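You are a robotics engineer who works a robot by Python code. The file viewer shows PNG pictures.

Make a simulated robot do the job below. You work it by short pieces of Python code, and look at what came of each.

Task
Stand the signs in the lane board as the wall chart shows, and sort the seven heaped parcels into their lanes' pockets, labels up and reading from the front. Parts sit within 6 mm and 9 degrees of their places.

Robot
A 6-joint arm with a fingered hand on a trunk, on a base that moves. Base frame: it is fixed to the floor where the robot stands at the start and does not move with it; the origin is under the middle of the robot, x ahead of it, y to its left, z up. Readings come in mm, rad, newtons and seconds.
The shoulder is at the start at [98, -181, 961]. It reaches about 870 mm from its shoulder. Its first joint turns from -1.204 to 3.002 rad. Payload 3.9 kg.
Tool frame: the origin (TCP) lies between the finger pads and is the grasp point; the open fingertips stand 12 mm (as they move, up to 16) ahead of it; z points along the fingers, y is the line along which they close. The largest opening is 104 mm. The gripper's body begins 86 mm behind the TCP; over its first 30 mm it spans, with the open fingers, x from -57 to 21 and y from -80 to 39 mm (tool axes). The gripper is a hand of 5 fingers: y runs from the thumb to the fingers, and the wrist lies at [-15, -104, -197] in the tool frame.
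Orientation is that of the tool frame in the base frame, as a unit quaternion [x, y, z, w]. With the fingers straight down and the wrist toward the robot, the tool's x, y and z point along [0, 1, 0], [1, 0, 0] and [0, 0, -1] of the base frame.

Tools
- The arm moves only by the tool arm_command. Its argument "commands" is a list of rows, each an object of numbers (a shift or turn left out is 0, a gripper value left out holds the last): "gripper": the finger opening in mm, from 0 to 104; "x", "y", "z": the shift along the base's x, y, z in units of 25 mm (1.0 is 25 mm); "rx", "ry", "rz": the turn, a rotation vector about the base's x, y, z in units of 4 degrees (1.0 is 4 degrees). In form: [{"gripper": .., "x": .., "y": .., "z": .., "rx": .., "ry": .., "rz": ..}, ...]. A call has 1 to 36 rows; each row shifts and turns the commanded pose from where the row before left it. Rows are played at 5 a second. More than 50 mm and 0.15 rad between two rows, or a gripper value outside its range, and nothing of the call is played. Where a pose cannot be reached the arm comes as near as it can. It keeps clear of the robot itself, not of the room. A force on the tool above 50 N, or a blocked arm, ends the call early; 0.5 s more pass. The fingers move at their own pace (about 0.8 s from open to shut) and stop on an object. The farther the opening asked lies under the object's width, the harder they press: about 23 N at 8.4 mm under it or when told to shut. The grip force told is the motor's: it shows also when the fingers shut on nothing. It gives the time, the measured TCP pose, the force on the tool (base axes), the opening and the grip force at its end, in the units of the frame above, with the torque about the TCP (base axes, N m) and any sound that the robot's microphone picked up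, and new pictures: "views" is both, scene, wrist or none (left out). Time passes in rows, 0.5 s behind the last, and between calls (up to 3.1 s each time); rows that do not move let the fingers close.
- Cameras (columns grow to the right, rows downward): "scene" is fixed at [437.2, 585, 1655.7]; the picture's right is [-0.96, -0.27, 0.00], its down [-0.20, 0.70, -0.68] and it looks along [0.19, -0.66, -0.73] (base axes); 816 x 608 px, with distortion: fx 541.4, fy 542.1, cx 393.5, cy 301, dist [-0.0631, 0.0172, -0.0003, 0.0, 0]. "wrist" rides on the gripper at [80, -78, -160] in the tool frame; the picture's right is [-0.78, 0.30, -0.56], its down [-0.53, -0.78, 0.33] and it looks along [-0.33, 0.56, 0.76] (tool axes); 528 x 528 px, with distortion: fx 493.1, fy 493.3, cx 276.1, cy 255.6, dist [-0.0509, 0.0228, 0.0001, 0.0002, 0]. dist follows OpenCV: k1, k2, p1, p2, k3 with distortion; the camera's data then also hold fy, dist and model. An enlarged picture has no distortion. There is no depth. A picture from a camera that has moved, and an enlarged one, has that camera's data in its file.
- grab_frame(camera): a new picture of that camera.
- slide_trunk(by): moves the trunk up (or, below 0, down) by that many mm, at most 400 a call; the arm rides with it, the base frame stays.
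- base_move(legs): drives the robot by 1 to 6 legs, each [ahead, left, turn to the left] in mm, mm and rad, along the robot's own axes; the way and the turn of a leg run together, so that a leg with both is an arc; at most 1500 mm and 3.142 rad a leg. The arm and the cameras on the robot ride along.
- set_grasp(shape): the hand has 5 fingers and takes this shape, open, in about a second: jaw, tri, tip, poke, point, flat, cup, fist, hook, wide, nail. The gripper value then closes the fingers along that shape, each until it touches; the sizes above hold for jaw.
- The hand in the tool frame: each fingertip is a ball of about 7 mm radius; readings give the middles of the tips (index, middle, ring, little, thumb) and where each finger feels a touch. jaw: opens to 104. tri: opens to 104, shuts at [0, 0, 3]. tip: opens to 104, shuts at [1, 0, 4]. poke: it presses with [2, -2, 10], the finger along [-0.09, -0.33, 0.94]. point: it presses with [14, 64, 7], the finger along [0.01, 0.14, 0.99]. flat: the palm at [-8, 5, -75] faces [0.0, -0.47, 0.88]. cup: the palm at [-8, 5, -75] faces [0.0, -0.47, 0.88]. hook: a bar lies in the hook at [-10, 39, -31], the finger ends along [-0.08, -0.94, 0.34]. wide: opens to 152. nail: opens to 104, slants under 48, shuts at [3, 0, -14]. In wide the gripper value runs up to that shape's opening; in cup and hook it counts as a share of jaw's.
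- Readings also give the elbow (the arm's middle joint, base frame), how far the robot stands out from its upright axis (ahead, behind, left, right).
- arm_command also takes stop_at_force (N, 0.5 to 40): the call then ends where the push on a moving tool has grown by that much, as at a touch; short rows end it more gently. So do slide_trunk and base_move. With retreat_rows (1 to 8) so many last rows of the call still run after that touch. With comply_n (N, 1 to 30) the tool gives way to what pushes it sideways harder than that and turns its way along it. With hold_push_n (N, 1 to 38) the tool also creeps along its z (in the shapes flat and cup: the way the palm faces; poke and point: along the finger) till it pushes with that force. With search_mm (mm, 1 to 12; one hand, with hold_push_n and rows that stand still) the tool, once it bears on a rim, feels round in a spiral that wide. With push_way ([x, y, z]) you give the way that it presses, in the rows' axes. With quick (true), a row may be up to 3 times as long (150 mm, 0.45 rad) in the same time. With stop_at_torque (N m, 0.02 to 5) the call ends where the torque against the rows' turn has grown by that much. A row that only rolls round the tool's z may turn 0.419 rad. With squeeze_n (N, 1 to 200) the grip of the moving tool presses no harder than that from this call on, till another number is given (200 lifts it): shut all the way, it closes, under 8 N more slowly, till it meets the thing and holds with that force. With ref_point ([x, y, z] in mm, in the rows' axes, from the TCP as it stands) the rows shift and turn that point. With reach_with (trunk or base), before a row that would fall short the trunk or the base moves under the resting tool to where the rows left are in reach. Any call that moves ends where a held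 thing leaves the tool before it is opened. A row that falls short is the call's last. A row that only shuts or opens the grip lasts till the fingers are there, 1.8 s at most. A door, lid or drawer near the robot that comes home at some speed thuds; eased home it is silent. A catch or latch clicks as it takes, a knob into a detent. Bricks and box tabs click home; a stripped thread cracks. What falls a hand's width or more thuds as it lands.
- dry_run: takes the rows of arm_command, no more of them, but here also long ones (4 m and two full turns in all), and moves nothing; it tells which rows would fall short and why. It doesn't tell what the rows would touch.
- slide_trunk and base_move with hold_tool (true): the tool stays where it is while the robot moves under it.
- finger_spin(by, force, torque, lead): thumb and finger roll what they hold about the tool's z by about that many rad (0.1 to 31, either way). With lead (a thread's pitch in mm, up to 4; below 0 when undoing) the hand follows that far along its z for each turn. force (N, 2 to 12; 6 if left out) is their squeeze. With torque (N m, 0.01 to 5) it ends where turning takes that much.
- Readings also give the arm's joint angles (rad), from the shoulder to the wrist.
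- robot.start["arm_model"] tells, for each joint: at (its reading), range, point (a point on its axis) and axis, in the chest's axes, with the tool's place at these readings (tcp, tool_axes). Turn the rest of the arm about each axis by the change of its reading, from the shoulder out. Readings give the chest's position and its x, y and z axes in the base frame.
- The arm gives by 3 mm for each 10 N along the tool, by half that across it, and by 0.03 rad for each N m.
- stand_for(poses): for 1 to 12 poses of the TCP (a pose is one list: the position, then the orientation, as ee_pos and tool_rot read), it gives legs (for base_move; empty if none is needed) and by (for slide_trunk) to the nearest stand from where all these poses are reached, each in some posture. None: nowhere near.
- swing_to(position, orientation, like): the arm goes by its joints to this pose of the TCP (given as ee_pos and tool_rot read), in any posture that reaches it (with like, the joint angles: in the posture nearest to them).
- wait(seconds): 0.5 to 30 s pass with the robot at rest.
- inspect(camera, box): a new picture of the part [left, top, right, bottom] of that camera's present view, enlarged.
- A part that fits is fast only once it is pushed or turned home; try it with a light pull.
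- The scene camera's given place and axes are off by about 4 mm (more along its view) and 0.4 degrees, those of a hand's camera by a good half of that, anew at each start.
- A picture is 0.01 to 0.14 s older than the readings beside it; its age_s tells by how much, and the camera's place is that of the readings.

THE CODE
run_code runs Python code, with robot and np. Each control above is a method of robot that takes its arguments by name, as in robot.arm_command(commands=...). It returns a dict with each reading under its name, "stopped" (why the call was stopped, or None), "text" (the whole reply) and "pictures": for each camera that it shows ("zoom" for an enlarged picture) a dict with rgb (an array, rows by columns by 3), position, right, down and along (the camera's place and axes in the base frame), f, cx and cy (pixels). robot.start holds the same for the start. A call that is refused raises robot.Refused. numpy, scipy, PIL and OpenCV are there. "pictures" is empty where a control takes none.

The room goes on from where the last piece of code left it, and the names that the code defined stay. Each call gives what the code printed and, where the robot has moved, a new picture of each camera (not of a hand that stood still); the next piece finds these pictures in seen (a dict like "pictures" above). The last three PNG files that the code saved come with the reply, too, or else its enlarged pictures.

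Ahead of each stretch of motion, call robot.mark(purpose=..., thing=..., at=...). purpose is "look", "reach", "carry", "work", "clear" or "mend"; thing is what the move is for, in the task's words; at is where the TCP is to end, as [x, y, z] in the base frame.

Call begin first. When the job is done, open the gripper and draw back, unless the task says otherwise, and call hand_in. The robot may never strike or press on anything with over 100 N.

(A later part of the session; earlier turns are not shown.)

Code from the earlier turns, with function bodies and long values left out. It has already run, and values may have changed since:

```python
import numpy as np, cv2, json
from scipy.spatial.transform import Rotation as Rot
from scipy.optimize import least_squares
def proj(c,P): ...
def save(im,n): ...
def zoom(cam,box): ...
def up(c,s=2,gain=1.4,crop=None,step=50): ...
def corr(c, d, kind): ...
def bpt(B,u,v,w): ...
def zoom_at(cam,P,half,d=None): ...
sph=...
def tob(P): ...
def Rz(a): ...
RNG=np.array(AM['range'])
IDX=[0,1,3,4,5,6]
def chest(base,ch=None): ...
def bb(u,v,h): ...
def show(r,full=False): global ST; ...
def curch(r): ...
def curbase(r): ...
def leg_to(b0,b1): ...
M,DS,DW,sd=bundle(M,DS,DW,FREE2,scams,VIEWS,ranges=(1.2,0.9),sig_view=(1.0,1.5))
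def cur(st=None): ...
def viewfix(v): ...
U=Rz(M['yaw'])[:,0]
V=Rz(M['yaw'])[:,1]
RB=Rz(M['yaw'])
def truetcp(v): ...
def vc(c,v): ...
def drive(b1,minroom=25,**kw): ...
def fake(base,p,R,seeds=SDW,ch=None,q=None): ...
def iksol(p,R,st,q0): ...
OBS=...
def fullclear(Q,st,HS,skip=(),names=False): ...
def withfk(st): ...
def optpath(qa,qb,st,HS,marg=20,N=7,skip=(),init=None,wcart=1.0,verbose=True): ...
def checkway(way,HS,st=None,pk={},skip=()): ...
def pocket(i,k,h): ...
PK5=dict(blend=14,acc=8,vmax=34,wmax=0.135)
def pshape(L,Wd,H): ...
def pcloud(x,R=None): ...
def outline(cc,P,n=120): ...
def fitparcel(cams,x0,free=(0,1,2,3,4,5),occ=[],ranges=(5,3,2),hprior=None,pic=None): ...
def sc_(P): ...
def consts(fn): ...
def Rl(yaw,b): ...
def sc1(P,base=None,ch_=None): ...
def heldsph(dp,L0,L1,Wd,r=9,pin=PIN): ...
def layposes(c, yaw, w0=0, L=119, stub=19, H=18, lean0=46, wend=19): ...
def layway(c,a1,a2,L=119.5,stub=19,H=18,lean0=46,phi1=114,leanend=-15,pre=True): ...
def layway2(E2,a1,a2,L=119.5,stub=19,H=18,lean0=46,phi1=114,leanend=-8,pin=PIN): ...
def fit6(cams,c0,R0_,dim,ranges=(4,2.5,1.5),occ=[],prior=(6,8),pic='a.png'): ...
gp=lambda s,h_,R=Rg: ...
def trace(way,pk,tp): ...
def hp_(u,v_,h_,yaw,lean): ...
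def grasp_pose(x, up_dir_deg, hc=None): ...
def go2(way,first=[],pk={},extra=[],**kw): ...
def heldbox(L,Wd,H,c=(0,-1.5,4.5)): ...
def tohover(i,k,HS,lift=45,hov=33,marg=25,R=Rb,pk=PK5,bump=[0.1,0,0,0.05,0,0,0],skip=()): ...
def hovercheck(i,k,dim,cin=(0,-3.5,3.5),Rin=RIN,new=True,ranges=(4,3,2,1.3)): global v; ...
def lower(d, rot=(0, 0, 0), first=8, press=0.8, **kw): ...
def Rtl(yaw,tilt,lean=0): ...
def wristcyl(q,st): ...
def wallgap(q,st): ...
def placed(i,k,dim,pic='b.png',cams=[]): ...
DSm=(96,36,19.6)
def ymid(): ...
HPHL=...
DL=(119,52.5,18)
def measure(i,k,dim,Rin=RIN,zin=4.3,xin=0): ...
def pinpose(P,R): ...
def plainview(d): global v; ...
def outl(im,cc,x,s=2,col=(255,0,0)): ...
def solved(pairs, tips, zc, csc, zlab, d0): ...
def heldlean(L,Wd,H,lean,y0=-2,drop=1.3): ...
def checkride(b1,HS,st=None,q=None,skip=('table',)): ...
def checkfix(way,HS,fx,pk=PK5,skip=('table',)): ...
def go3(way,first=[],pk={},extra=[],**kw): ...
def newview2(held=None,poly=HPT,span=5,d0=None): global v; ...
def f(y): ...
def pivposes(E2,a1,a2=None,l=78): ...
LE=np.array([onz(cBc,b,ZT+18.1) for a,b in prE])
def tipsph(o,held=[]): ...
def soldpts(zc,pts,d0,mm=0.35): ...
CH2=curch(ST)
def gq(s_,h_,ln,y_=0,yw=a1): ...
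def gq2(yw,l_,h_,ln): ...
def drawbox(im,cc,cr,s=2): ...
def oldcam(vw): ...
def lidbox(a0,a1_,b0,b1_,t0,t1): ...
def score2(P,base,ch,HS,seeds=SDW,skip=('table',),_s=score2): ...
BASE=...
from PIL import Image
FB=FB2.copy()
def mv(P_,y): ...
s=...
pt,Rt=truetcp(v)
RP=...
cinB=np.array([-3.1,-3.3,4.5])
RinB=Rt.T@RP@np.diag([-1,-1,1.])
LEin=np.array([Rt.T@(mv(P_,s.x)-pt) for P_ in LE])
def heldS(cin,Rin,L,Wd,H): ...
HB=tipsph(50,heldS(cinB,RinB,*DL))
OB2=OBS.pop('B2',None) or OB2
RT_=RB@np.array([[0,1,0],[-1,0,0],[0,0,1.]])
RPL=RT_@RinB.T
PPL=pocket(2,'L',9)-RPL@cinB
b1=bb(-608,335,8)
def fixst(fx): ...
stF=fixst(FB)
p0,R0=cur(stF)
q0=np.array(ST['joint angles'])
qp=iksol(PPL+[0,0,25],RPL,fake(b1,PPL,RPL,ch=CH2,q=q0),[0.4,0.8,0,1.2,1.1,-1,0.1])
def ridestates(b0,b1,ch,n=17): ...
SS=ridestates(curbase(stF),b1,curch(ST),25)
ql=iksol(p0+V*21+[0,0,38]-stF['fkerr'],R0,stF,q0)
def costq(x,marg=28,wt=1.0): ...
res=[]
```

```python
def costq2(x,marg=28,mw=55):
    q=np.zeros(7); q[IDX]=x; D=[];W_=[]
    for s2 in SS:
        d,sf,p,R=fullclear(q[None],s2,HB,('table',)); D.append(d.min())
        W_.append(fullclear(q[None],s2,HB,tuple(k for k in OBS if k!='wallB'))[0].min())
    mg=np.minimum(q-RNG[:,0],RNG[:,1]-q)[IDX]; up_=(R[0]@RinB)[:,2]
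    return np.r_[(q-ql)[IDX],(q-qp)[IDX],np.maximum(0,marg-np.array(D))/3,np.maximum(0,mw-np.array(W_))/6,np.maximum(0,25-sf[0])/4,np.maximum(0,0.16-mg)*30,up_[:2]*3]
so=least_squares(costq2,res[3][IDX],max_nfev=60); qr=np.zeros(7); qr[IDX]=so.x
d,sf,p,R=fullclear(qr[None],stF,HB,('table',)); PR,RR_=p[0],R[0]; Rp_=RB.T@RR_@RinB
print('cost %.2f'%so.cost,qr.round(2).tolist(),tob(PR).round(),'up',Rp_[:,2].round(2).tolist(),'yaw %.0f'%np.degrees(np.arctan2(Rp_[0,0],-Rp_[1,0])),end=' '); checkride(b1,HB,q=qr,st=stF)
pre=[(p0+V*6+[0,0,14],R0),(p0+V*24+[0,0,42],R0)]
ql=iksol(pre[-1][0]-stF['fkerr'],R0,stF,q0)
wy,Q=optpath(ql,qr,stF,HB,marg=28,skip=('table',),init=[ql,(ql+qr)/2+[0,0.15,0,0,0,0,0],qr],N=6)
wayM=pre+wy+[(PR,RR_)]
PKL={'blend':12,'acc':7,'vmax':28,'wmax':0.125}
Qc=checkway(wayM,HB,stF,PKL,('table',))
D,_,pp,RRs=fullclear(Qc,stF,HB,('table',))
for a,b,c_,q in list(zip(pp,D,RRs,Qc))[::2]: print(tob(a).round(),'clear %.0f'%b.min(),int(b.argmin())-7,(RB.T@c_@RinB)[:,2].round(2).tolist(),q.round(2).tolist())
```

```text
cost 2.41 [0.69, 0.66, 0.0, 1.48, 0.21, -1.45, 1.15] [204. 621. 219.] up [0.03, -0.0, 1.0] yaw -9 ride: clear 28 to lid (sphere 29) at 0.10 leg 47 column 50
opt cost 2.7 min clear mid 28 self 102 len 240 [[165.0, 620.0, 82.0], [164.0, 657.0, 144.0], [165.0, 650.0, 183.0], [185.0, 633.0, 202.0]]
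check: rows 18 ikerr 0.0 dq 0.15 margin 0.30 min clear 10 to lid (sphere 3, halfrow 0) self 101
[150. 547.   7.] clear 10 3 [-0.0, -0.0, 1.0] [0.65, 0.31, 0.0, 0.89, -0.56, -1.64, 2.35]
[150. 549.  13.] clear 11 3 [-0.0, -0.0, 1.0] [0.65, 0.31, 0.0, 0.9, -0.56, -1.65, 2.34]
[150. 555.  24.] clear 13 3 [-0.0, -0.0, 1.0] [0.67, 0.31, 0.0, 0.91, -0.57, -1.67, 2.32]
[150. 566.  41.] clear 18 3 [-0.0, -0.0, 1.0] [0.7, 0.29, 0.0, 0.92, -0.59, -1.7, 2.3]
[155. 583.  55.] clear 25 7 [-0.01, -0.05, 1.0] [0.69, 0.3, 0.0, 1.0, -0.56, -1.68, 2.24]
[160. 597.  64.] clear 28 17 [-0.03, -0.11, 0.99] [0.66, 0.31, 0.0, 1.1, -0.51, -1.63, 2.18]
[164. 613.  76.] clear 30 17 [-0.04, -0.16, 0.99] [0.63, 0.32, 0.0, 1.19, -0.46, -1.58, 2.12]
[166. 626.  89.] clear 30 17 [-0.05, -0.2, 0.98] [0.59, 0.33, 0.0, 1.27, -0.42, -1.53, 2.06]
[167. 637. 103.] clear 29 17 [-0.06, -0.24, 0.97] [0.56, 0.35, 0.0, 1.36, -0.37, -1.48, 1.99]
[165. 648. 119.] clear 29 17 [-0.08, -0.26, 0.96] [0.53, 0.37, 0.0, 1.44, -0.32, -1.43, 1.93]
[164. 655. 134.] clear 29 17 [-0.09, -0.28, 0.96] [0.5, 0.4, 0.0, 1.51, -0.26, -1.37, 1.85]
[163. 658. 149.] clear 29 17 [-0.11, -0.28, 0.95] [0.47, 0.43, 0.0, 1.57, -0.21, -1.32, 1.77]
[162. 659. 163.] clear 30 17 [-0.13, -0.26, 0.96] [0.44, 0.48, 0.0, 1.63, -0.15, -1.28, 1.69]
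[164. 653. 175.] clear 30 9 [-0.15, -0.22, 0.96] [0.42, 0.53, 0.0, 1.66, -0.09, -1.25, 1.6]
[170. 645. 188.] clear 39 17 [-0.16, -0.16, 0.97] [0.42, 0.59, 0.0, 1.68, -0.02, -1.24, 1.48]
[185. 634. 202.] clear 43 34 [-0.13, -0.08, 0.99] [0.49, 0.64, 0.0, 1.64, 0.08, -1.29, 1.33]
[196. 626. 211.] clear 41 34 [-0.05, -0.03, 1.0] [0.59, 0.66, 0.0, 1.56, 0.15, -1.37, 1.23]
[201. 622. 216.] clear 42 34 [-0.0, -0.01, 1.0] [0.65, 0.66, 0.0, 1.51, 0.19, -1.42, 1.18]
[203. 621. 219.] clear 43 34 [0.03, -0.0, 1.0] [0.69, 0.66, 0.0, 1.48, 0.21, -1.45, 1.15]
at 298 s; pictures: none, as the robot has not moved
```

```python
wayC=[(w[0]+FB,w[1]) for w in wayM]
robot.mark(purpose='carry',thing='EXCLUDED parcel (large)',at=[float(a) for a in PPL])
r=go3(wayC,pk=PKL)
if r: print(tob(cur()[0]-FB), ST['touch'])
zc=zoom('wrist',[80,180,400,500]); zs=zoom_at('scene',cur()[0]+[0,-30,0],110)
```

```text
t 302.3 stop None | p [970.7, 162.2, 1028.7] F [-0.2, 0.6, 0.1] w 48.4 ff 6.0 q [ 0.68  0.66  0.    1.48  0.2  -1.44  1.15]
    touch: [[-0.8, 26.0, 3.7], -, -, -, [0.2, -29.5, 4.1]]
    joints allow a turn about the tool's z of: [1.222, -1.92]
    stops so far: 1
[204.3 621.8 217.4] [[-0.8, 26.0, 3.7], None, None, None, [0.2, -29.5, 4.1]]
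at 302 s; pictures: scene, wrist, 714_zoom.png, 715_zoom.png
```

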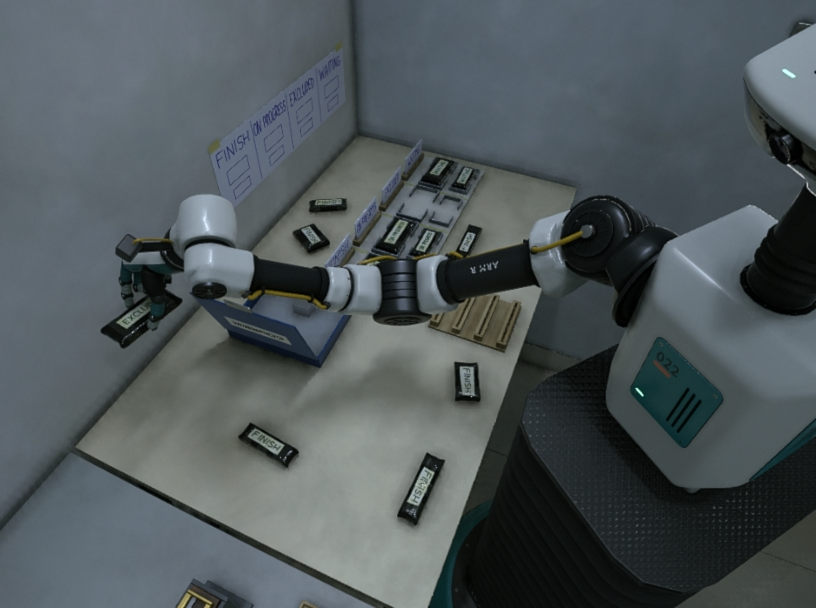

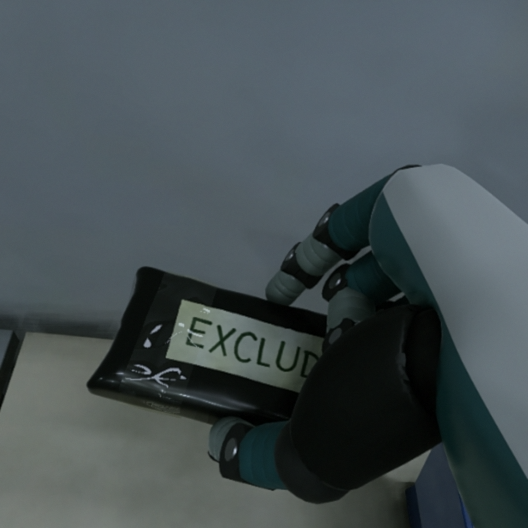

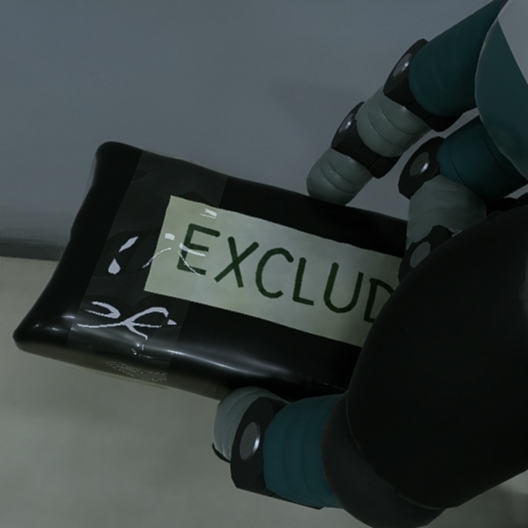

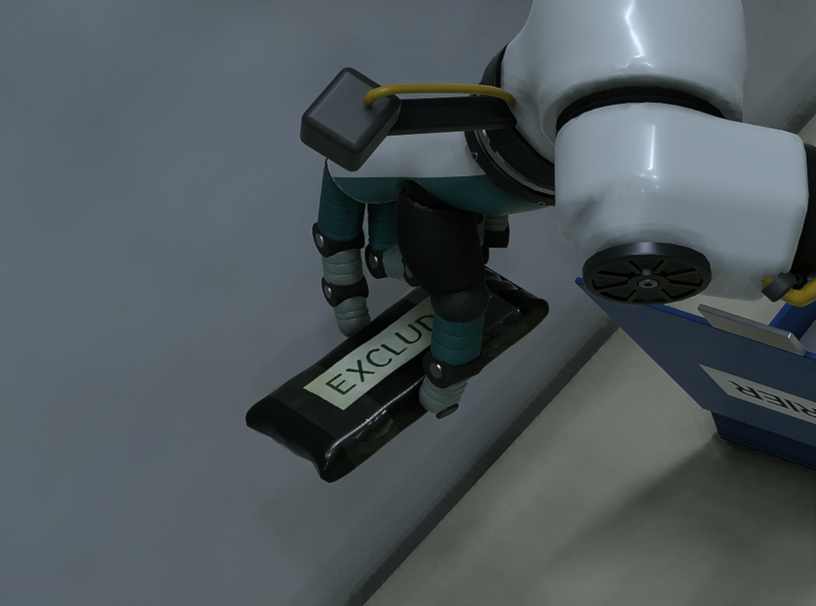

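```python
stF=fixst(FB); checkride(b1,HB,st=stF)
qn=np.array(ST['joint angles']); 
for s2 in ridestates(curbase(stF),b1,curch(ST),13):
    o=fullclear(qn[None],s2,HB,('table',),True); d,sf,p,R=fullclear(qn[None],s2,HB,('table',)); print(tob(p[0]).round(),'%.0f %s %d'%o[:3], 'wall %.0f'%fullclear(qn[None],s2,HB,tuple(k for k in OBS if k!='wallB'))[0].min())
v=plainview(-FB); pt,Rt=truetcp(v)
hand=[pt+(np.array(t)+sph*9)@Rt.T for t in (ST['fingertips'][0],ST['fingertips'][4])]
cP,RP=fit6([(zc,vc(zc,v),HPHL)],pt+Rt@cinB,Rt@RinB,DL,ranges=(4,3,2,1.3),occ=hand,prior=(2,2))
print(Rt.T@(cP-pt), np.degrees(Rot.from_matrix(Rt.T@RP@RinB.T).as_rotvec()))
im=up(zs,1,1.5,step=0); cs=corr(zs,DS,0)
for t in (ST['fingertips'][0],ST['fingertips'][4]):
    a=proj(cs,pt+Rt@np.array(t)); cv2.circle(im,(int(a[0]),int(a[1])),3,(0,255,0),-1)
X,_=outline(cs,pshape(*DL)@RP.T+cP); cv2.polylines(im,[(X*8).astype(np.int32)],True,(255,0,0),1,cv2.LINE_AA,3); save(im,'b.png')
```

```text
ride: clear 28 to lid (sphere 29) at 0.10 leg 47 column 50
[201. 623. 221.] 46 lid 34 wall 66
[210. 560. 221.] 29 lid 30 wall 58
[215. 496. 221.] 28 lid 23 wall 55
[216. 431. 221.] 50 lid 20 wall 55
[213. 367. 221.] 55 wallB 22 wall 55
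[206. 303. 221.] 60 wallB 22 wall 60
[195. 240. 221.] 69 wallB 22 wall 69
[180. 177. 221.] 81 wallB 22 wall 81
[161. 116. 221.] 98 wallB 22 wall 98
[139.  55. 221.] 119 wallB 22 wall 119
[113.  -4. 221.] 143 wallB 22 wall 143
[ 83. -61. 221.] 144 sign2 31 wall 171
[  50. -116.  221.] 144 sign2 25 wall 203
fit6 [-1.5 -0.1  0.2  1.4 -0.8 -0.7] 0.21 55
[-3.6 -4.6  4. ] [-0.5  1.5  0.6]
at 302 s; pictures: a.png, b.png
```

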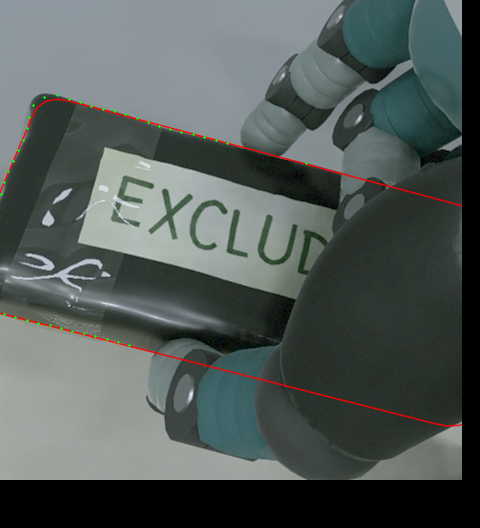

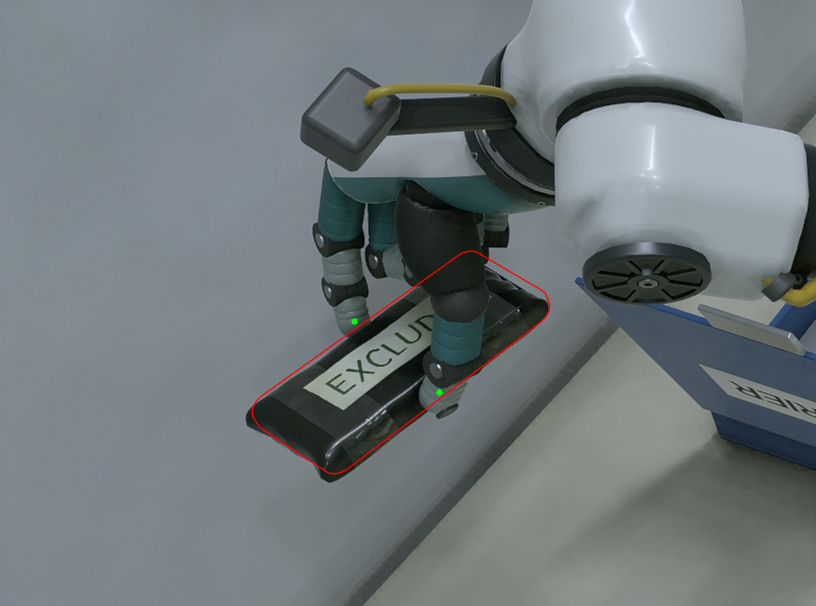

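```python
cinB=np.array([-3.4,-3.8,4.2])
robot.mark(purpose='carry',thing='EXCLUDED parcel (large)',at=[float(a) for a in PPL])
r=drive(b1,minroom=-100); BASE+=1
print(tob(cur()[0]))
```

```text
drive: room 83 column 47
t 305.1 stop None | p [709.1, -561.3, 1029.5] F [0.6, 0.0, -0.6] w 47.9 ff 5.8 q [ 0.68  0.66  0.    1.49  0.2  -1.44  1.15]
    touch: [[-0.8, 25.3, 3.5], -, -, -, [0.2, -29.6, 4.5]]
    stops so far: 1
base at [-603.9  330.3] 7.8
[  52.4 -125.6  218.6]
at 305 s; pictures: scene, wrist
```

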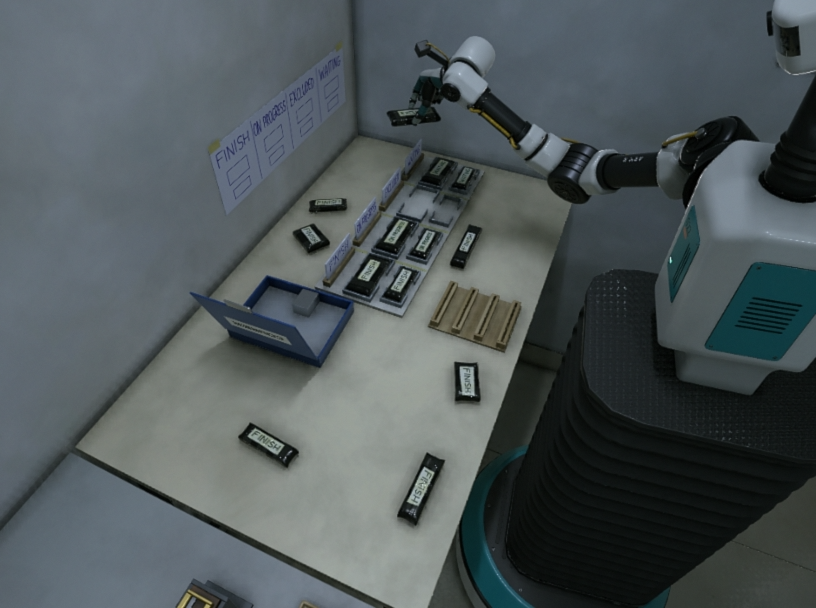

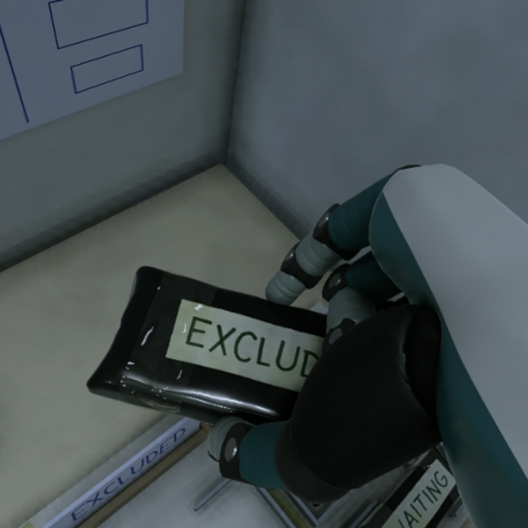

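```python
v=newview2(held=(cinB,RinB,DL),poly=HPHL,span=8,d0=np.array([-4,-2,1.5])); print(viewfix(v), v['d'])
pt,Rt=truetcp(v); zs=zoom_at('scene',pt,50)
im=up(zs,1,1.5,step=0); cs=corr(zs,DS,0)
for t in (ST['fingertips'][0],ST['fingertips'][4]):
    a=proj(cs,pt+Rt@np.array(t)); cv2.circle(im,(int(a[0]),int(a[1])),3,(0,255,0),-1)
X,_=outline(cs,pshape(*DL)@(Rt@RinB).T+pt+Rt@cinB); cv2.polylines(im,[(X*8).astype(np.int32)],True,(255,0,0),1,cv2.LINE_AA,3); save(im,'b.png')
```

```text
coarse [-0.8  3.2  4. ] 0.98 186 view [-3.9  0.4  2.1  0.2  0.8 -1.9] 169 0.15
[ 3.9 -0.4 -2.1] [-3.9  0.4  2.1  0.2  0.8 -1.9]
at 305 s; pictures: b.png
```

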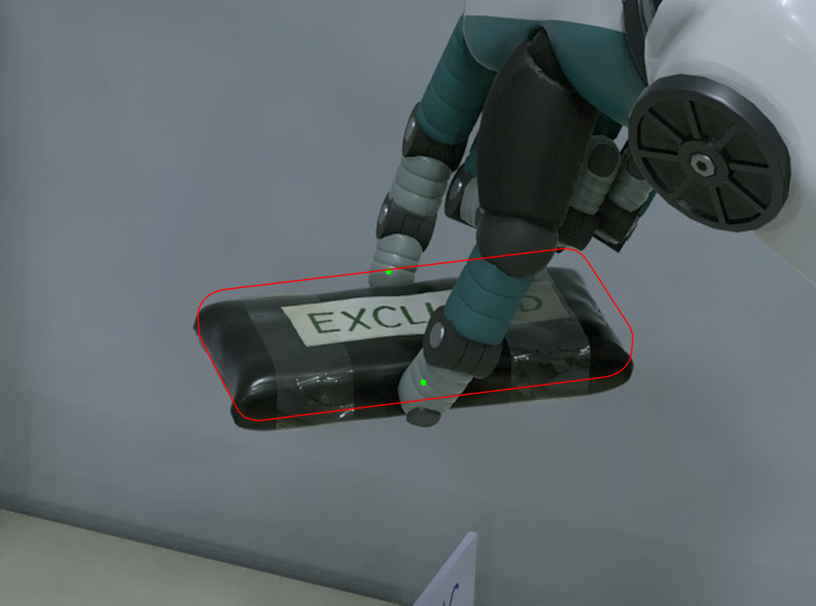

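```python
FX=np.array([3.9,0.,-1.]); stF=fixst(FX); HB=tipsph(50,heldS(cinB,RinB,*DL))
RPL=RT_@RinB.T; PPL=pocket(2,'L',9)-RPL@cinB; PH=PPL+[0,0,21]
p0,R0=cur(stF)
Rm=Rot.from_rotvec(Rot.from_matrix(RPL@R0.T).as_rotvec()*0.9).as_matrix()@R0
wayM=[(PH+[0,0,65]-U*4,Rm),(PH+[0,0,20],RPL),(PH,RPL)]
Qc=checkway(wayM,HB,stF,PK5,('table',))
D,_,pp,RRs=fullclear(Qc,stF,HB,('table','board'))
for a,b,c_,q in list(zip(pp,D,RRs,Qc))[::2]: print(tob(a).round(),'clear %.0f'%b.min(),int(b.argmin())-7,q.round(2).tolist())
print(wallgap(Qc,stF).min(0))
qf=iksol(PPL-stF['fkerr'],RPL,stF,Qc[-1]); print(fullclear(qf[None],stF,tipsph(66),('table','board'),True))
for t in ([0,40.5,4.3],[-0.2,-42.6,2.3],ST['fingertips'][0],ST['fingertips'][4]): print(tob(PPL+RPL@np.array(t)).round(1))
```

```text
check: rows 12 ikerr 0.0 dq 0.18 margin 0.56 min clear 8 to board (sphere 32, halfrow 24) self 181
[  49. -126.  220.] clear 143 25 [0.68, 0.66, 0.0, 1.48, 0.2, -1.44, 1.15]
[  47. -124.  215.] clear 139 25 [0.66, 0.67, 0.0, 1.5, 0.24, -1.43, 1.14]
[  44. -120.  207.] clear 130 25 [0.62, 0.7, 0.0, 1.52, 0.3, -1.4, 1.12]
[  39. -115.  195.] clear 118 22 [0.56, 0.74, 0.0, 1.55, 0.39, -1.34, 1.08]
[  33. -107.  178.] clear 101 22 [0.49, 0.78, 0.0, 1.57, 0.5, -1.26, 1.01]
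[ 27. -99. 160.] clear 84 22 [0.43, 0.82, 0.0, 1.58, 0.62, -1.18, 0.91]
[ 20. -91. 142.] clear 70 22 [0.38, 0.85, 0.0, 1.58, 0.74, -1.11, 0.79]
[ 14. -82. 125.] clear 58 22 [0.35, 0.86, 0.0, 1.56, 0.86, -1.05, 0.65]
[  7. -74. 106.] clear 49 0 [0.34, 0.87, 0.0, 1.52, 0.98, -1.02, 0.48]
[  7. -71.  79.] clear 32 0 [0.36, 0.83, 0.0, 1.43, 1.06, -1.01, 0.3]
[  8. -71.  57.] clear 27 2 [0.39, 0.8, 0.0, 1.35, 1.09, -1.0, 0.18]
[  9. -71.  43.] clear 24 2 [0.39, 0.77, 0.0, 1.31, 1.1, -0.99, 0.13]
[  9. -71.  36.] clear 23 3 [0.4, 0.76, 0.0, 1.29, 1.1, -0.98, 0.11]
[144.  213.8 185. ]
(np.float64(16.73190966074661), 'sign2', 3, 0, np.float64(177.72707999606217))
[ 49.4 -74.2  13.1]
[-33.2 -65.3   9.8]
[ 37.7 -73.   12.4]
[-26. -66.  10.]
at 305 s; pictures: none, as the robot has not moved
```

```python
robot.mark(purpose='carry',thing='EXCLUDED parcel (large)',at=[float(a) for a in PPL+FX])
r=go3([(w[0]+FX,w[1]) for w in wayM],pk=PK5)
v=newview2(held=(cinB,RinB,DL),poly=HPHL,span=5,d0=-FX); pt,Rt=truetcp(v)
zc=zoom('wrist',[40,160,400,520]); cs=zoom_at('scene',pt,50)
hand=[pt+(np.array(t)+sph*9)@Rt.T for t in (ST['fingertips'][0],ST['fingertips'][4])]
def rep(cP,RP):
    d=RB.T@(cP-pocket(2,'L',9)); e=np.degrees(RB.T@Rot.from_matrix(RP@RT_.T).as_rotvec()); print('offset uvw',d.round(1),'rot',e.round(1),'in hand',(Rt.T@(cP-pt)).round(1)); return d,e
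print('fix',viewfix(v)); d0_,e0_=rep(pt+Rt@cinB,Rt@RinB)
cP,RP=fit6([(cs,corr(cs,DS,0),None),(zc,vc(zc,v),HPHL)],pt+Rt@cinB,Rt@RinB,DL,ranges=(4,3,2,1.3),occ=hand,prior=(2,3)); d1_,e1_=rep(cP,RP)
Image.fromarray(cs['rgb']).save('b.png')
```

```text
t 307.8 stop None | p [677.5, -500.5, 845.4] F [0.6, 0.1, -1.0] w 47.9 ff 5.9 q [ 0.4   0.76  0.    1.29  1.09 -0.97  0.11]
    touch: [[-1.5, 24.7, 4.1], -, -, -, [0.7, -29.5, 3.4]]
    joints allow a turn about the tool's z of: [1.92, -0.698]
    stops so far: 1
coarse [0.5 0.5 2. ] 0.94 402 view [-3.4  0.6  2.4  0.4 -0.8 -1.2] 339 0.14
fix [ 3.4 -0.6 -2.4]
offset uvw [ 0.2  1.3 22.4] rot [-0.1 -0.2 -0.1] in hand [-3.4 -3.8  4.2]
fit6 [ 1.2 -1.8 -4.   0.7 -1.4 -0.4] 0.29 139
offset uvw [ 1.7 -0.3 18.4] rot [ 0.8 -1.4 -0.4] in hand [-6.5 -2.4  7.3]
at 308 s; pictures: scene, wrist, a.png, b.png
```

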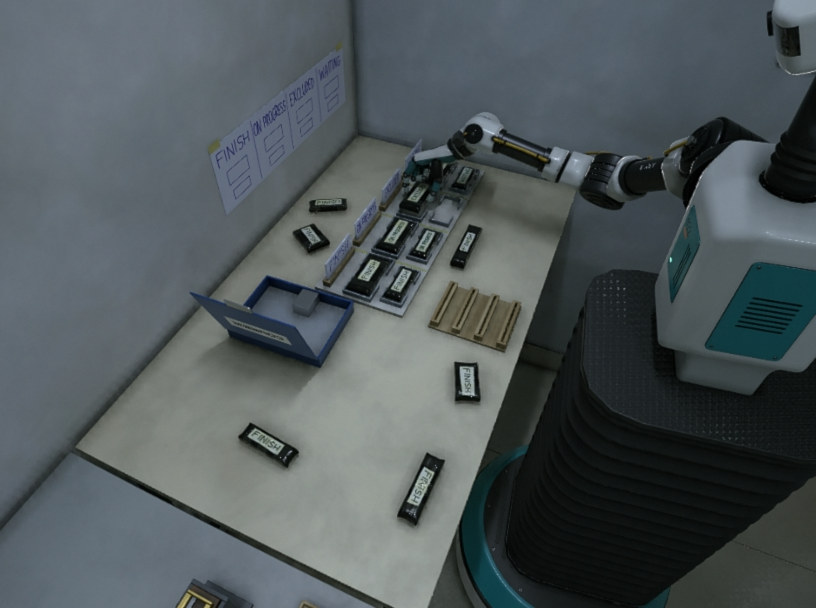

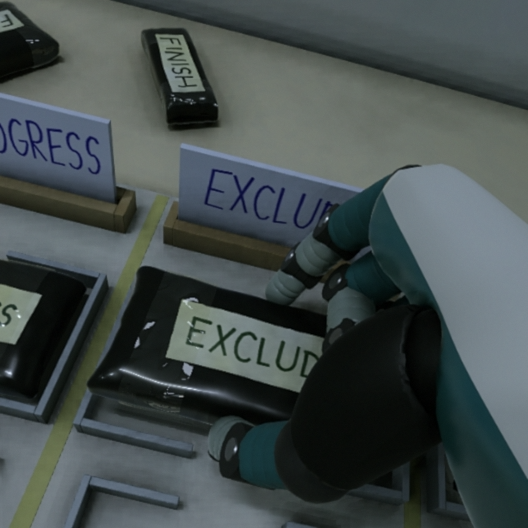

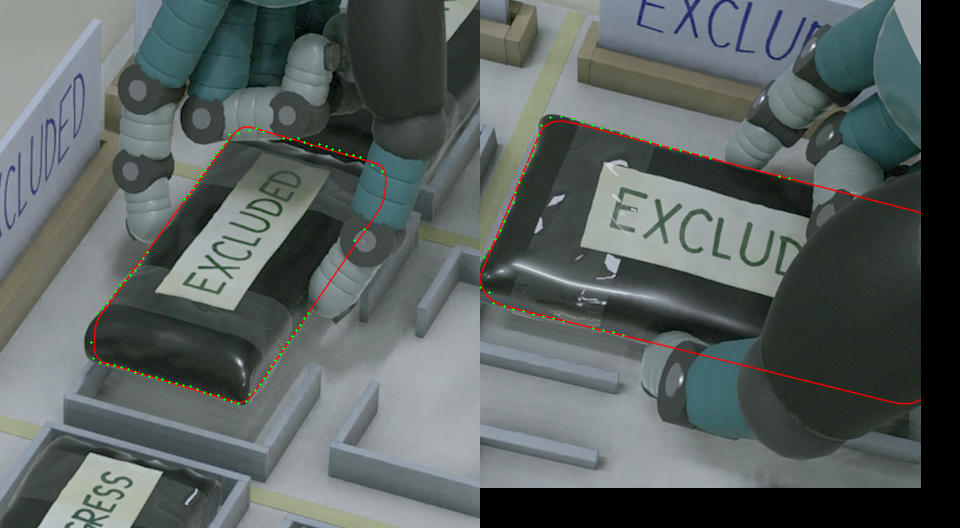

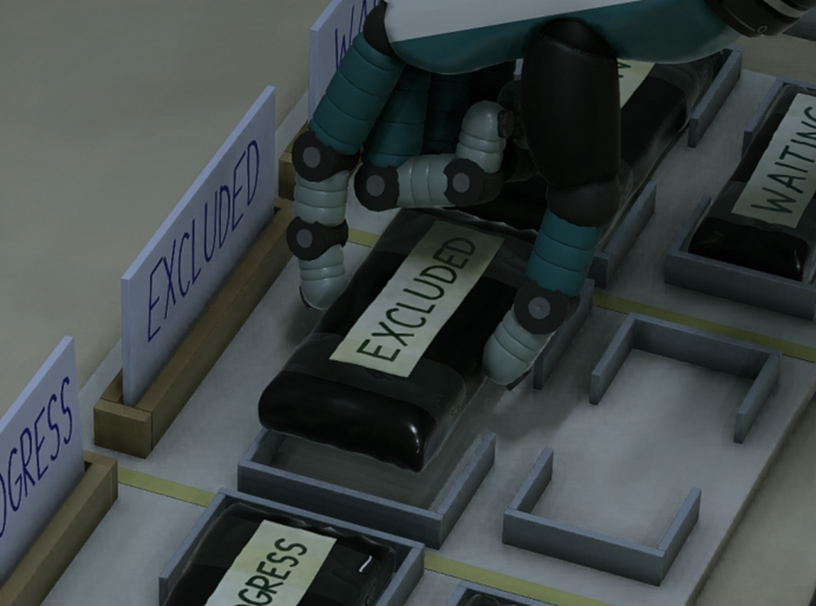

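```python
csc=corr(cs,DS,0); cw=vc(zc,v)
os_=[np.array(a,float) for a in ((329.5,360),(408,377),(437,220),(503.5,238))]
k=320/360; ow=[ (np.array(a)*320/528+[80,180]-[40,160])*528/360 for a in ((169.5,195.5),(143,290.))]
print(ow)
for i in range(2):
    s_=least_squares(lambda P_:np.r_[(proj(csc,P_)-os_[i])*0.3,(proj(cw,P_)-ow[i])*0.28],pt+Rt@LEin[i]); print('tri',tob(s_.x).round(1),s_.fun.round(1),'pred',tob(pt+Rt@LEin[i]).round(1))
for i in range(4): print(proj(csc,pt+Rt@LEin[i]).round(1),os_[i])
im=up(cs,1,1.6,step=0)
for (c_,R_),col in (((pt+Rt@cinB,Rt@RinB),(0,255,0)),((cP,RP),(255,0,0))):
    X,_=outline(csc,pshape(*DL)@R_.T+c_); cv2.polylines(im,[(X*8).astype(np.int32)],True,col,1,cv2.LINE_AA,3)
for su in(-1,1):
  for sv in(-1,1):
    a=proj(csc,bpt(M,5.2+su*30.35,-72+sv*63,12)); cv2.circle(im,(int(a[0]),int(a[1])),2,(255,255,0),-1)
for t in (ST['fingertips'][0],ST['fingertips'][4]):
    a=proj(csc,pt+Rt@np.array(t)); cv2.circle(im,(int(a[0]),int(a[1])),3,(0,255,255),-1)
save(cv2.resize(im[130:580,180:640],None,fx=2.4,fy=2.4,interpolation=cv2.INTER_CUBIC),'a.png'); Image.fromarray(zc['rgb']).resize((1056,1056),Image.LANCZOS).save('b.png')
```

```text
[array([209.3, 203.1]), array([185.8, 287.1])]
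tri [ 20.1 -33.7  37.6] [-0.1 -0.1 -0.   0.1] pred [ 17.3 -32.8  40.3]
tri [ -5. -35.  38.] [-0.1 -0.  -0.   0.1] pred [ -7.7 -34.2  40.2]
[336.9 356.3] [329.5 360. ]
[415.3 374.7] [408. 377.]
[440.7 214.2] [437. 220.]
[509.5 233.3] [503.5 238. ]
at 308 s; pictures: a.png, b.png
```

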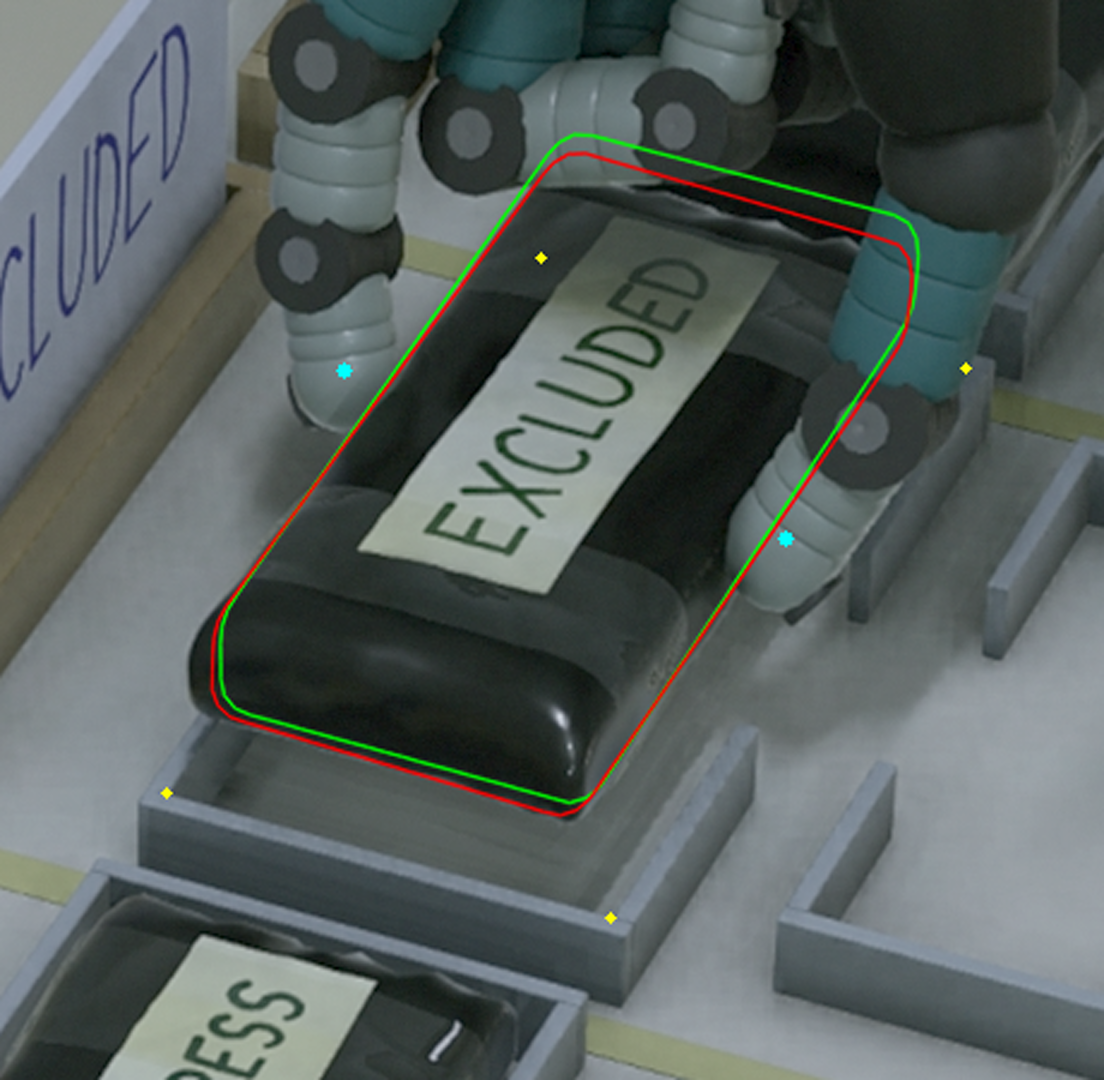

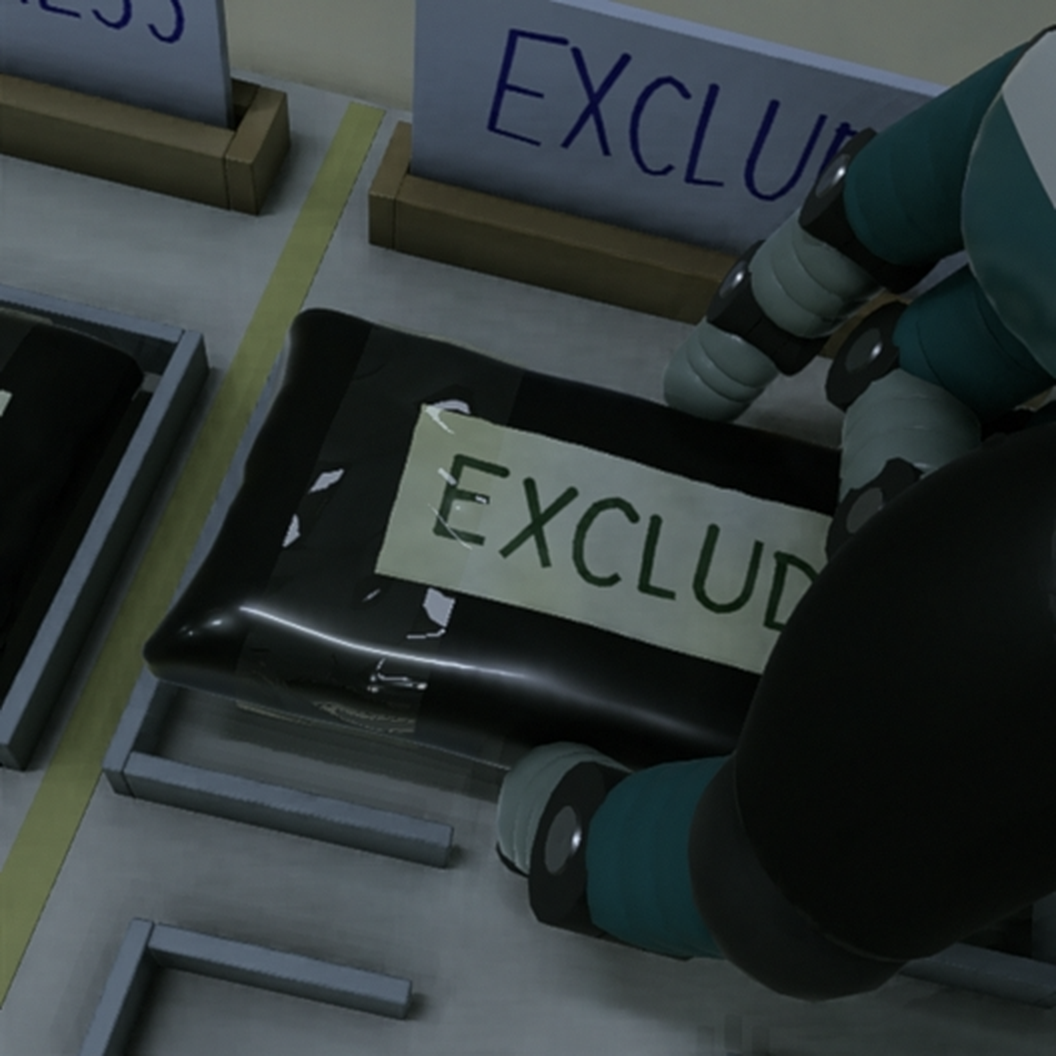

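```python
robot.mark(purpose='carry',thing='EXCLUDED parcel (large)',at=[float(a) for a in cur()[0]-U*1.8-[0,0,20]])
r=lower(np.array([1.8,0.2,20.3]),(0.3,-0.5,0),first=6,press=0.8); print(ST.get('mean force'))
zc=zoom('wrist',[40,160,400,520]); cs=zoom_at('scene',pocket(2,'L',15),45)
```

```text
t 309.9 stop stopped in row 8: the force on the tool changed by as much as was asked; the commanded pose now lies on the row's line, as far along as the tool got | p [676.4, -500.1, 826.4] F [-0.2, -0.6, 0.9] w 47.8 ff 5.8 q [ 0.4   0.74  0.    1.24  1.09 -0.96  0.07]
    mean force: [-0.38, -0.79, 3.4]
    touch: [[0.5, 25.1, 4.0], -, -, -, [-0.4, -29.5, 4.0]]
    joints allow a turn about the tool's z of: [1.745, -0.524]
    stops so far: 1
    stopped in row 8: the force on the tool changed by as much as was asked; the commanded pose now lies on the row's line, as far along as the tool got
went down 19.0 of 20.3
[-0.38, -0.79, 3.4]
at 310 s; pictures: scene, wrist, 734_zoom.png, 735_zoom.png
```

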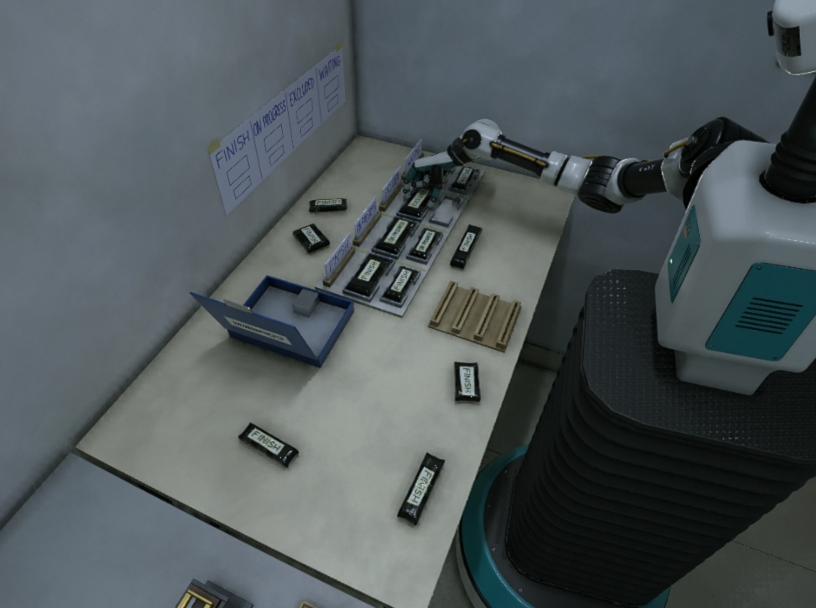

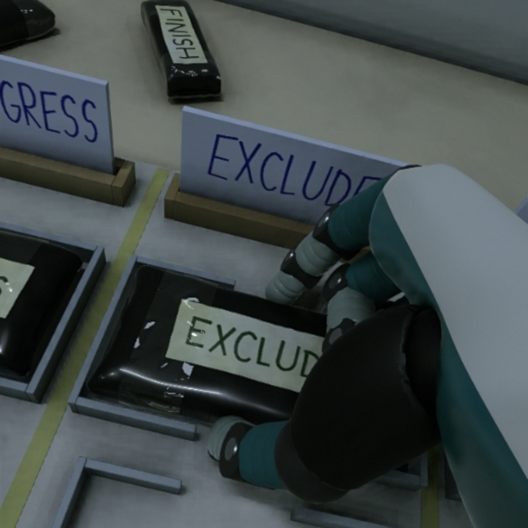

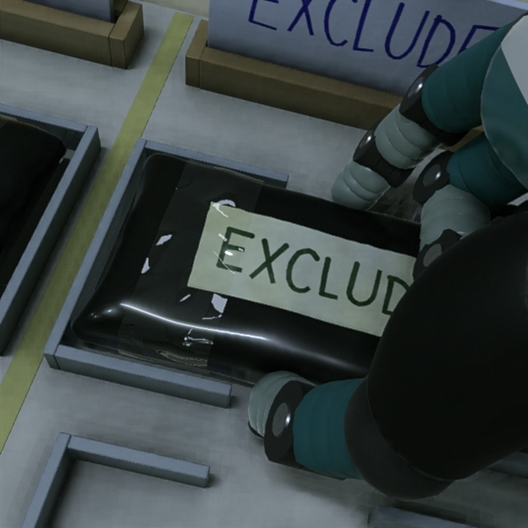

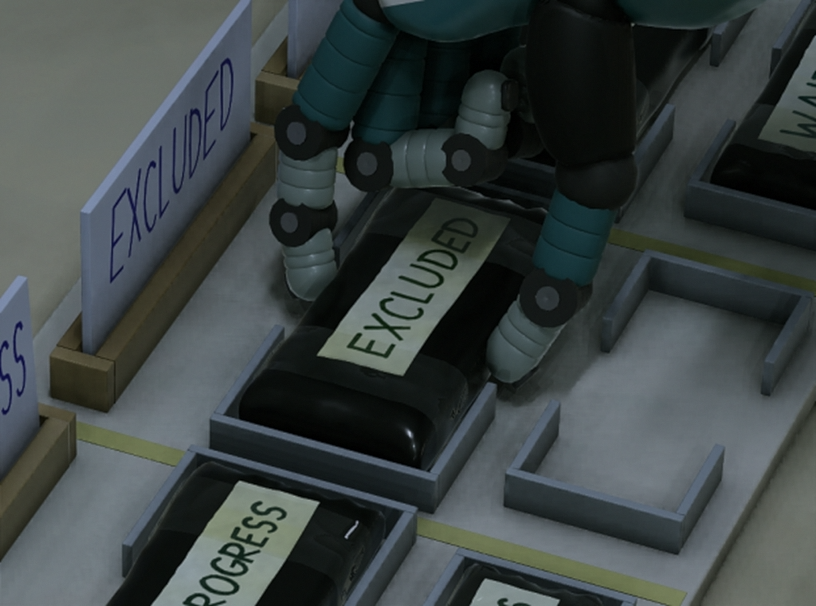

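```python
FX=np.array([3.4,-0.6,-2.4]); stF=fixst(FX); p0,R0=cur(stF)
OBS['pk2L']=(pocket(2,'L',9),np.array(DL)/2,RT_)
Rend=Rtl(-8,-2,-16)
wayM=[(p0+[0,0,38],R0),(p0+[0,0,100]-U*25,R0),(bpt(M,-170,-90,200),Rend)]
Qc=checkway(wayM,tipsph(64),stF,PK5,('table','board','pk2L'))
D,_,pp,RRs=fullclear(Qc,stF,tipsph(64),('table','board','pk2L'))
for a,b,c_,q in list(zip(pp,D,RRs,Qc))[::2]: print(tob(a).round(),'clear %.0f'%b.min(),int(b.argmin())-7,q.round(2).tolist())
print(wallgap(Qc,stF).min(0))
```

```text
check: rows 12 ikerr 270.7 dq 0.98 margin 0.27 min clear 18 to sign2 (sphere 3, halfrow 1) self 178
[  8. -70.  18.] clear 18 3 [0.4, 0.74, 0.0, 1.24, 1.09, -0.96, 0.08]
[  8. -70.  25.] clear 18 3 [0.4, 0.75, 0.0, 1.26, 1.09, -0.97, 0.09]
[  8. -70.  40.] clear 19 2 [0.4, 0.77, 0.0, 1.3, 1.09, -0.99, 0.12]
[  5. -70.  63.] clear 24 0 [0.38, 0.81, 0.0, 1.37, 1.1, -1.01, 0.18]
[ -6. -70.  91.] clear 43 0 [0.32, 0.89, 0.0, 1.48, 1.14, -1.02, 0.28]
[-21. -70. 118.] clear 72 0 [0.23, 1.01, 0.0, 1.59, 1.21, -0.97, 0.39]
[-48. -74. 135.] clear 104 0 [-0.07, 1.3, 0.0, 1.73, 1.36, -0.66, 0.6]
[-61. -25. 143.] clear 109 -6 [-0.46, 1.72, 0.0, 1.86, 1.53, -0.17, 0.83]
[-81.  34. 152.] clear 108 -6 [-0.44, 1.7, 0.0, 1.98, 1.53, -0.17, 0.88]
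[-105.   87.  163.] clear 107 -6 [-0.42, 1.7, 0.0, 2.09, 1.55, -0.17, 0.92]
[-126.  121.  172.] clear 107 -6 [-0.41, 1.7, 0.0, 2.17, 1.56, -0.17, 0.94]
[-140.  142.  178.] clear 108 -6 [-0.4, 1.7, 0.0, 2.22, 1.57, -0.17, 0.96]
[-148.  152.  181.] clear 108 -6 [-0.4, 1.71, 0.0, 2.24, 1.58, -0.17, 0.97]
[140.7 212.3 119.3]
at 310 s; pictures: none, as the robot has not moved
```

```python
qa=iksol(p0+[0,0,55]-stF['fkerr'],R0,stF,ST['joint angles']); tgt=bpt(M,-150,-30,190)
def ce(x):
    q=np.zeros(7); q[IDX]=x; d,sf,p,R=fullclear(q[None],stF,tipsph(64),('table',))
    return np.r_[(p[0]-tgt)/25,(q-qa)[IDX]*2,max(0,q[5]+0.9)*10,max(0,60-sf[0])/5]
so=least_squares(ce,qa[IDX]); qe=np.zeros(7); qe[IDX]=so.x
Qs=np.array([qa+(qe-qa)*t for t in (0.25,0.5,0.75,1)]); d,sf,pp,RRs=fullclear(Qs,stF,tipsph(64),('table',))
print(qe.round(2),tob(pp[-1]),sf, RB.T@RRs[-1][:,2])
wayM=[(p0+[0,0,38],R0),(p0+[0,0,55],R0)]+[(a,b) for a,b in zip(pp,RRs)]
Qc=checkway(wayM,tipsph(64),stF,PK5,('table','board','pk2L'))
D,_,pp,RRs=fullclear(Qc,stF,tipsph(64),('table','board','pk2L'))
for a,b,c_,q in list(zip(pp,D,RRs,Qc))[::2]: print(tob(a).round(),'clear %.0f'%b.min(),int(b.argmin())-7,q.round(2).tolist())
print(wallgap(Qc,stF).min(0))
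```

```text
[ 0.3  1.2  0.   1.8  1.5 -1.6  0.2] [-141.4  -30.9  185.5] [215.3 234.9 254.1 272.9] [-0.4  0.2 -0.9]
check: rows 11 ikerr 0.0 dq 0.10 margin 0.41 min clear 18 to sign2 (sphere 3, halfrow 1) self 178
[  8. -70.  18.] clear 18 3 [0.4, 0.74, 0.0, 1.24, 1.09, -0.96, 0.08]
[  8. -70.  25.] clear 18 3 [0.4, 0.75, 0.0, 1.26, 1.09, -0.97, 0.09]
[  8. -70.  41.] clear 19 2 [0.4, 0.77, 0.0, 1.3, 1.09, -0.99, 0.12]
[  8. -70.  63.] clear 21 0 [0.4, 0.8, 0.0, 1.35, 1.1, -1.02, 0.18]
[ -5. -65.  89.] clear 41 0 [0.39, 0.86, 0.0, 1.43, 1.15, -1.1, 0.2]
[-26. -58. 113.] clear 71 0 [0.38, 0.92, 0.0, 1.51, 1.22, -1.2, 0.2]
[-50. -51. 133.] clear 101 0 [0.36, 0.99, 0.0, 1.59, 1.29, -1.3, 0.21]
[-75. -43. 151.] clear 126 0 [0.35, 1.05, 0.0, 1.66, 1.35, -1.39, 0.21]
[-101.  -37.  166.] clear 136 0 [0.34, 1.1, 0.0, 1.73, 1.41, -1.48, 0.21]
[-121.  -34.  176.] clear 137 -6 [0.34, 1.14, 0.0, 1.78, 1.46, -1.54, 0.21]
[-135.  -32.  182.] clear 134 -6 [0.33, 1.17, 0.0, 1.81, 1.48, -1.58, 0.22]
[-141.  -31.  185.] clear 132 -6 [0.33, 1.18, 0.0, 1.83, 1.5, -1.6, 0.22]
[143.7 213.1 134.2]
at 310 s; pictures: none, as the robot has not moved
```

```python
robot.mark(purpose='clear',thing='EXCLUDED parcel (large)',at=[float(a) for a in wayM[-1][0]+FX])
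r=go2([(w[0]+FX,w[1],64) for w in wayM],first=[{'gripper':64}],pk=PK5)
ims=[]
for i,k,dm in ((0,'L',DL),(0,'S',DSm),(1,'L',DL),(1,'S',DSm),(2,'L',DL),(3,'L',DL),(3,'S',DSm)):
    try: ims.append(placed(i,k,dm))
    except Exception as e: print(i,k,e)
z1=zoom_at('scene',bpt(M,0,140,15),70); z2=zoom_at('scene',bpt(M,0,-140,15),62)
Image.fromarray(z1['rgb']).point(lambda a:int(255*(a/255)**0.7)).resize((1224,912),Image.LANCZOS).save('a.png'); Image.fromarray(z2['rgb']).point(lambda a:int(255*(a/255)**0.7)).resize((1224,912),Image.LANCZOS).save('b.png')
```

```text
sim: n 12 err 0.0 margin 0.38 self 177 room 46 dq 0.10 q [ 0.35  1.15  0.    1.81  1.47 -1.62  0.21]
t 314.2 stop None | p [534.4, -441.5, 992.7] F [0.1, -0.3, -0.5] w 66.3 ff 0.1 q [ 0.32  1.19  0.    1.83  1.5  -1.58  0.22]
    joints allow a turn about the tool's z of: [0.524, -0.698]
    stops so far: 1
lane 0 L du,dv [ 1.  -2.5] yaw 0.2 0.57 106
lane 0 S du,dv [ 0.8 -1.9] yaw -2.3 0.33 111
lane 1 L du,dv [-0.7 -3.3] yaw 0.1 0.44 110
lane 1 S du,dv [ 0.2 -2.4] yaw -0.9 0.73 111
lane 2 L du,dv [-0.5 -1.1] yaw -0.4 0.35 91
lane 3 L du,dv [ 0.6 -2.3] yaw -1.8 0.3 74
lane 3 S du,dv [0.1 0.6] yaw -3.3 0.38 77
at 314 s; pictures: scene, wrist, a.png, b.png
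```

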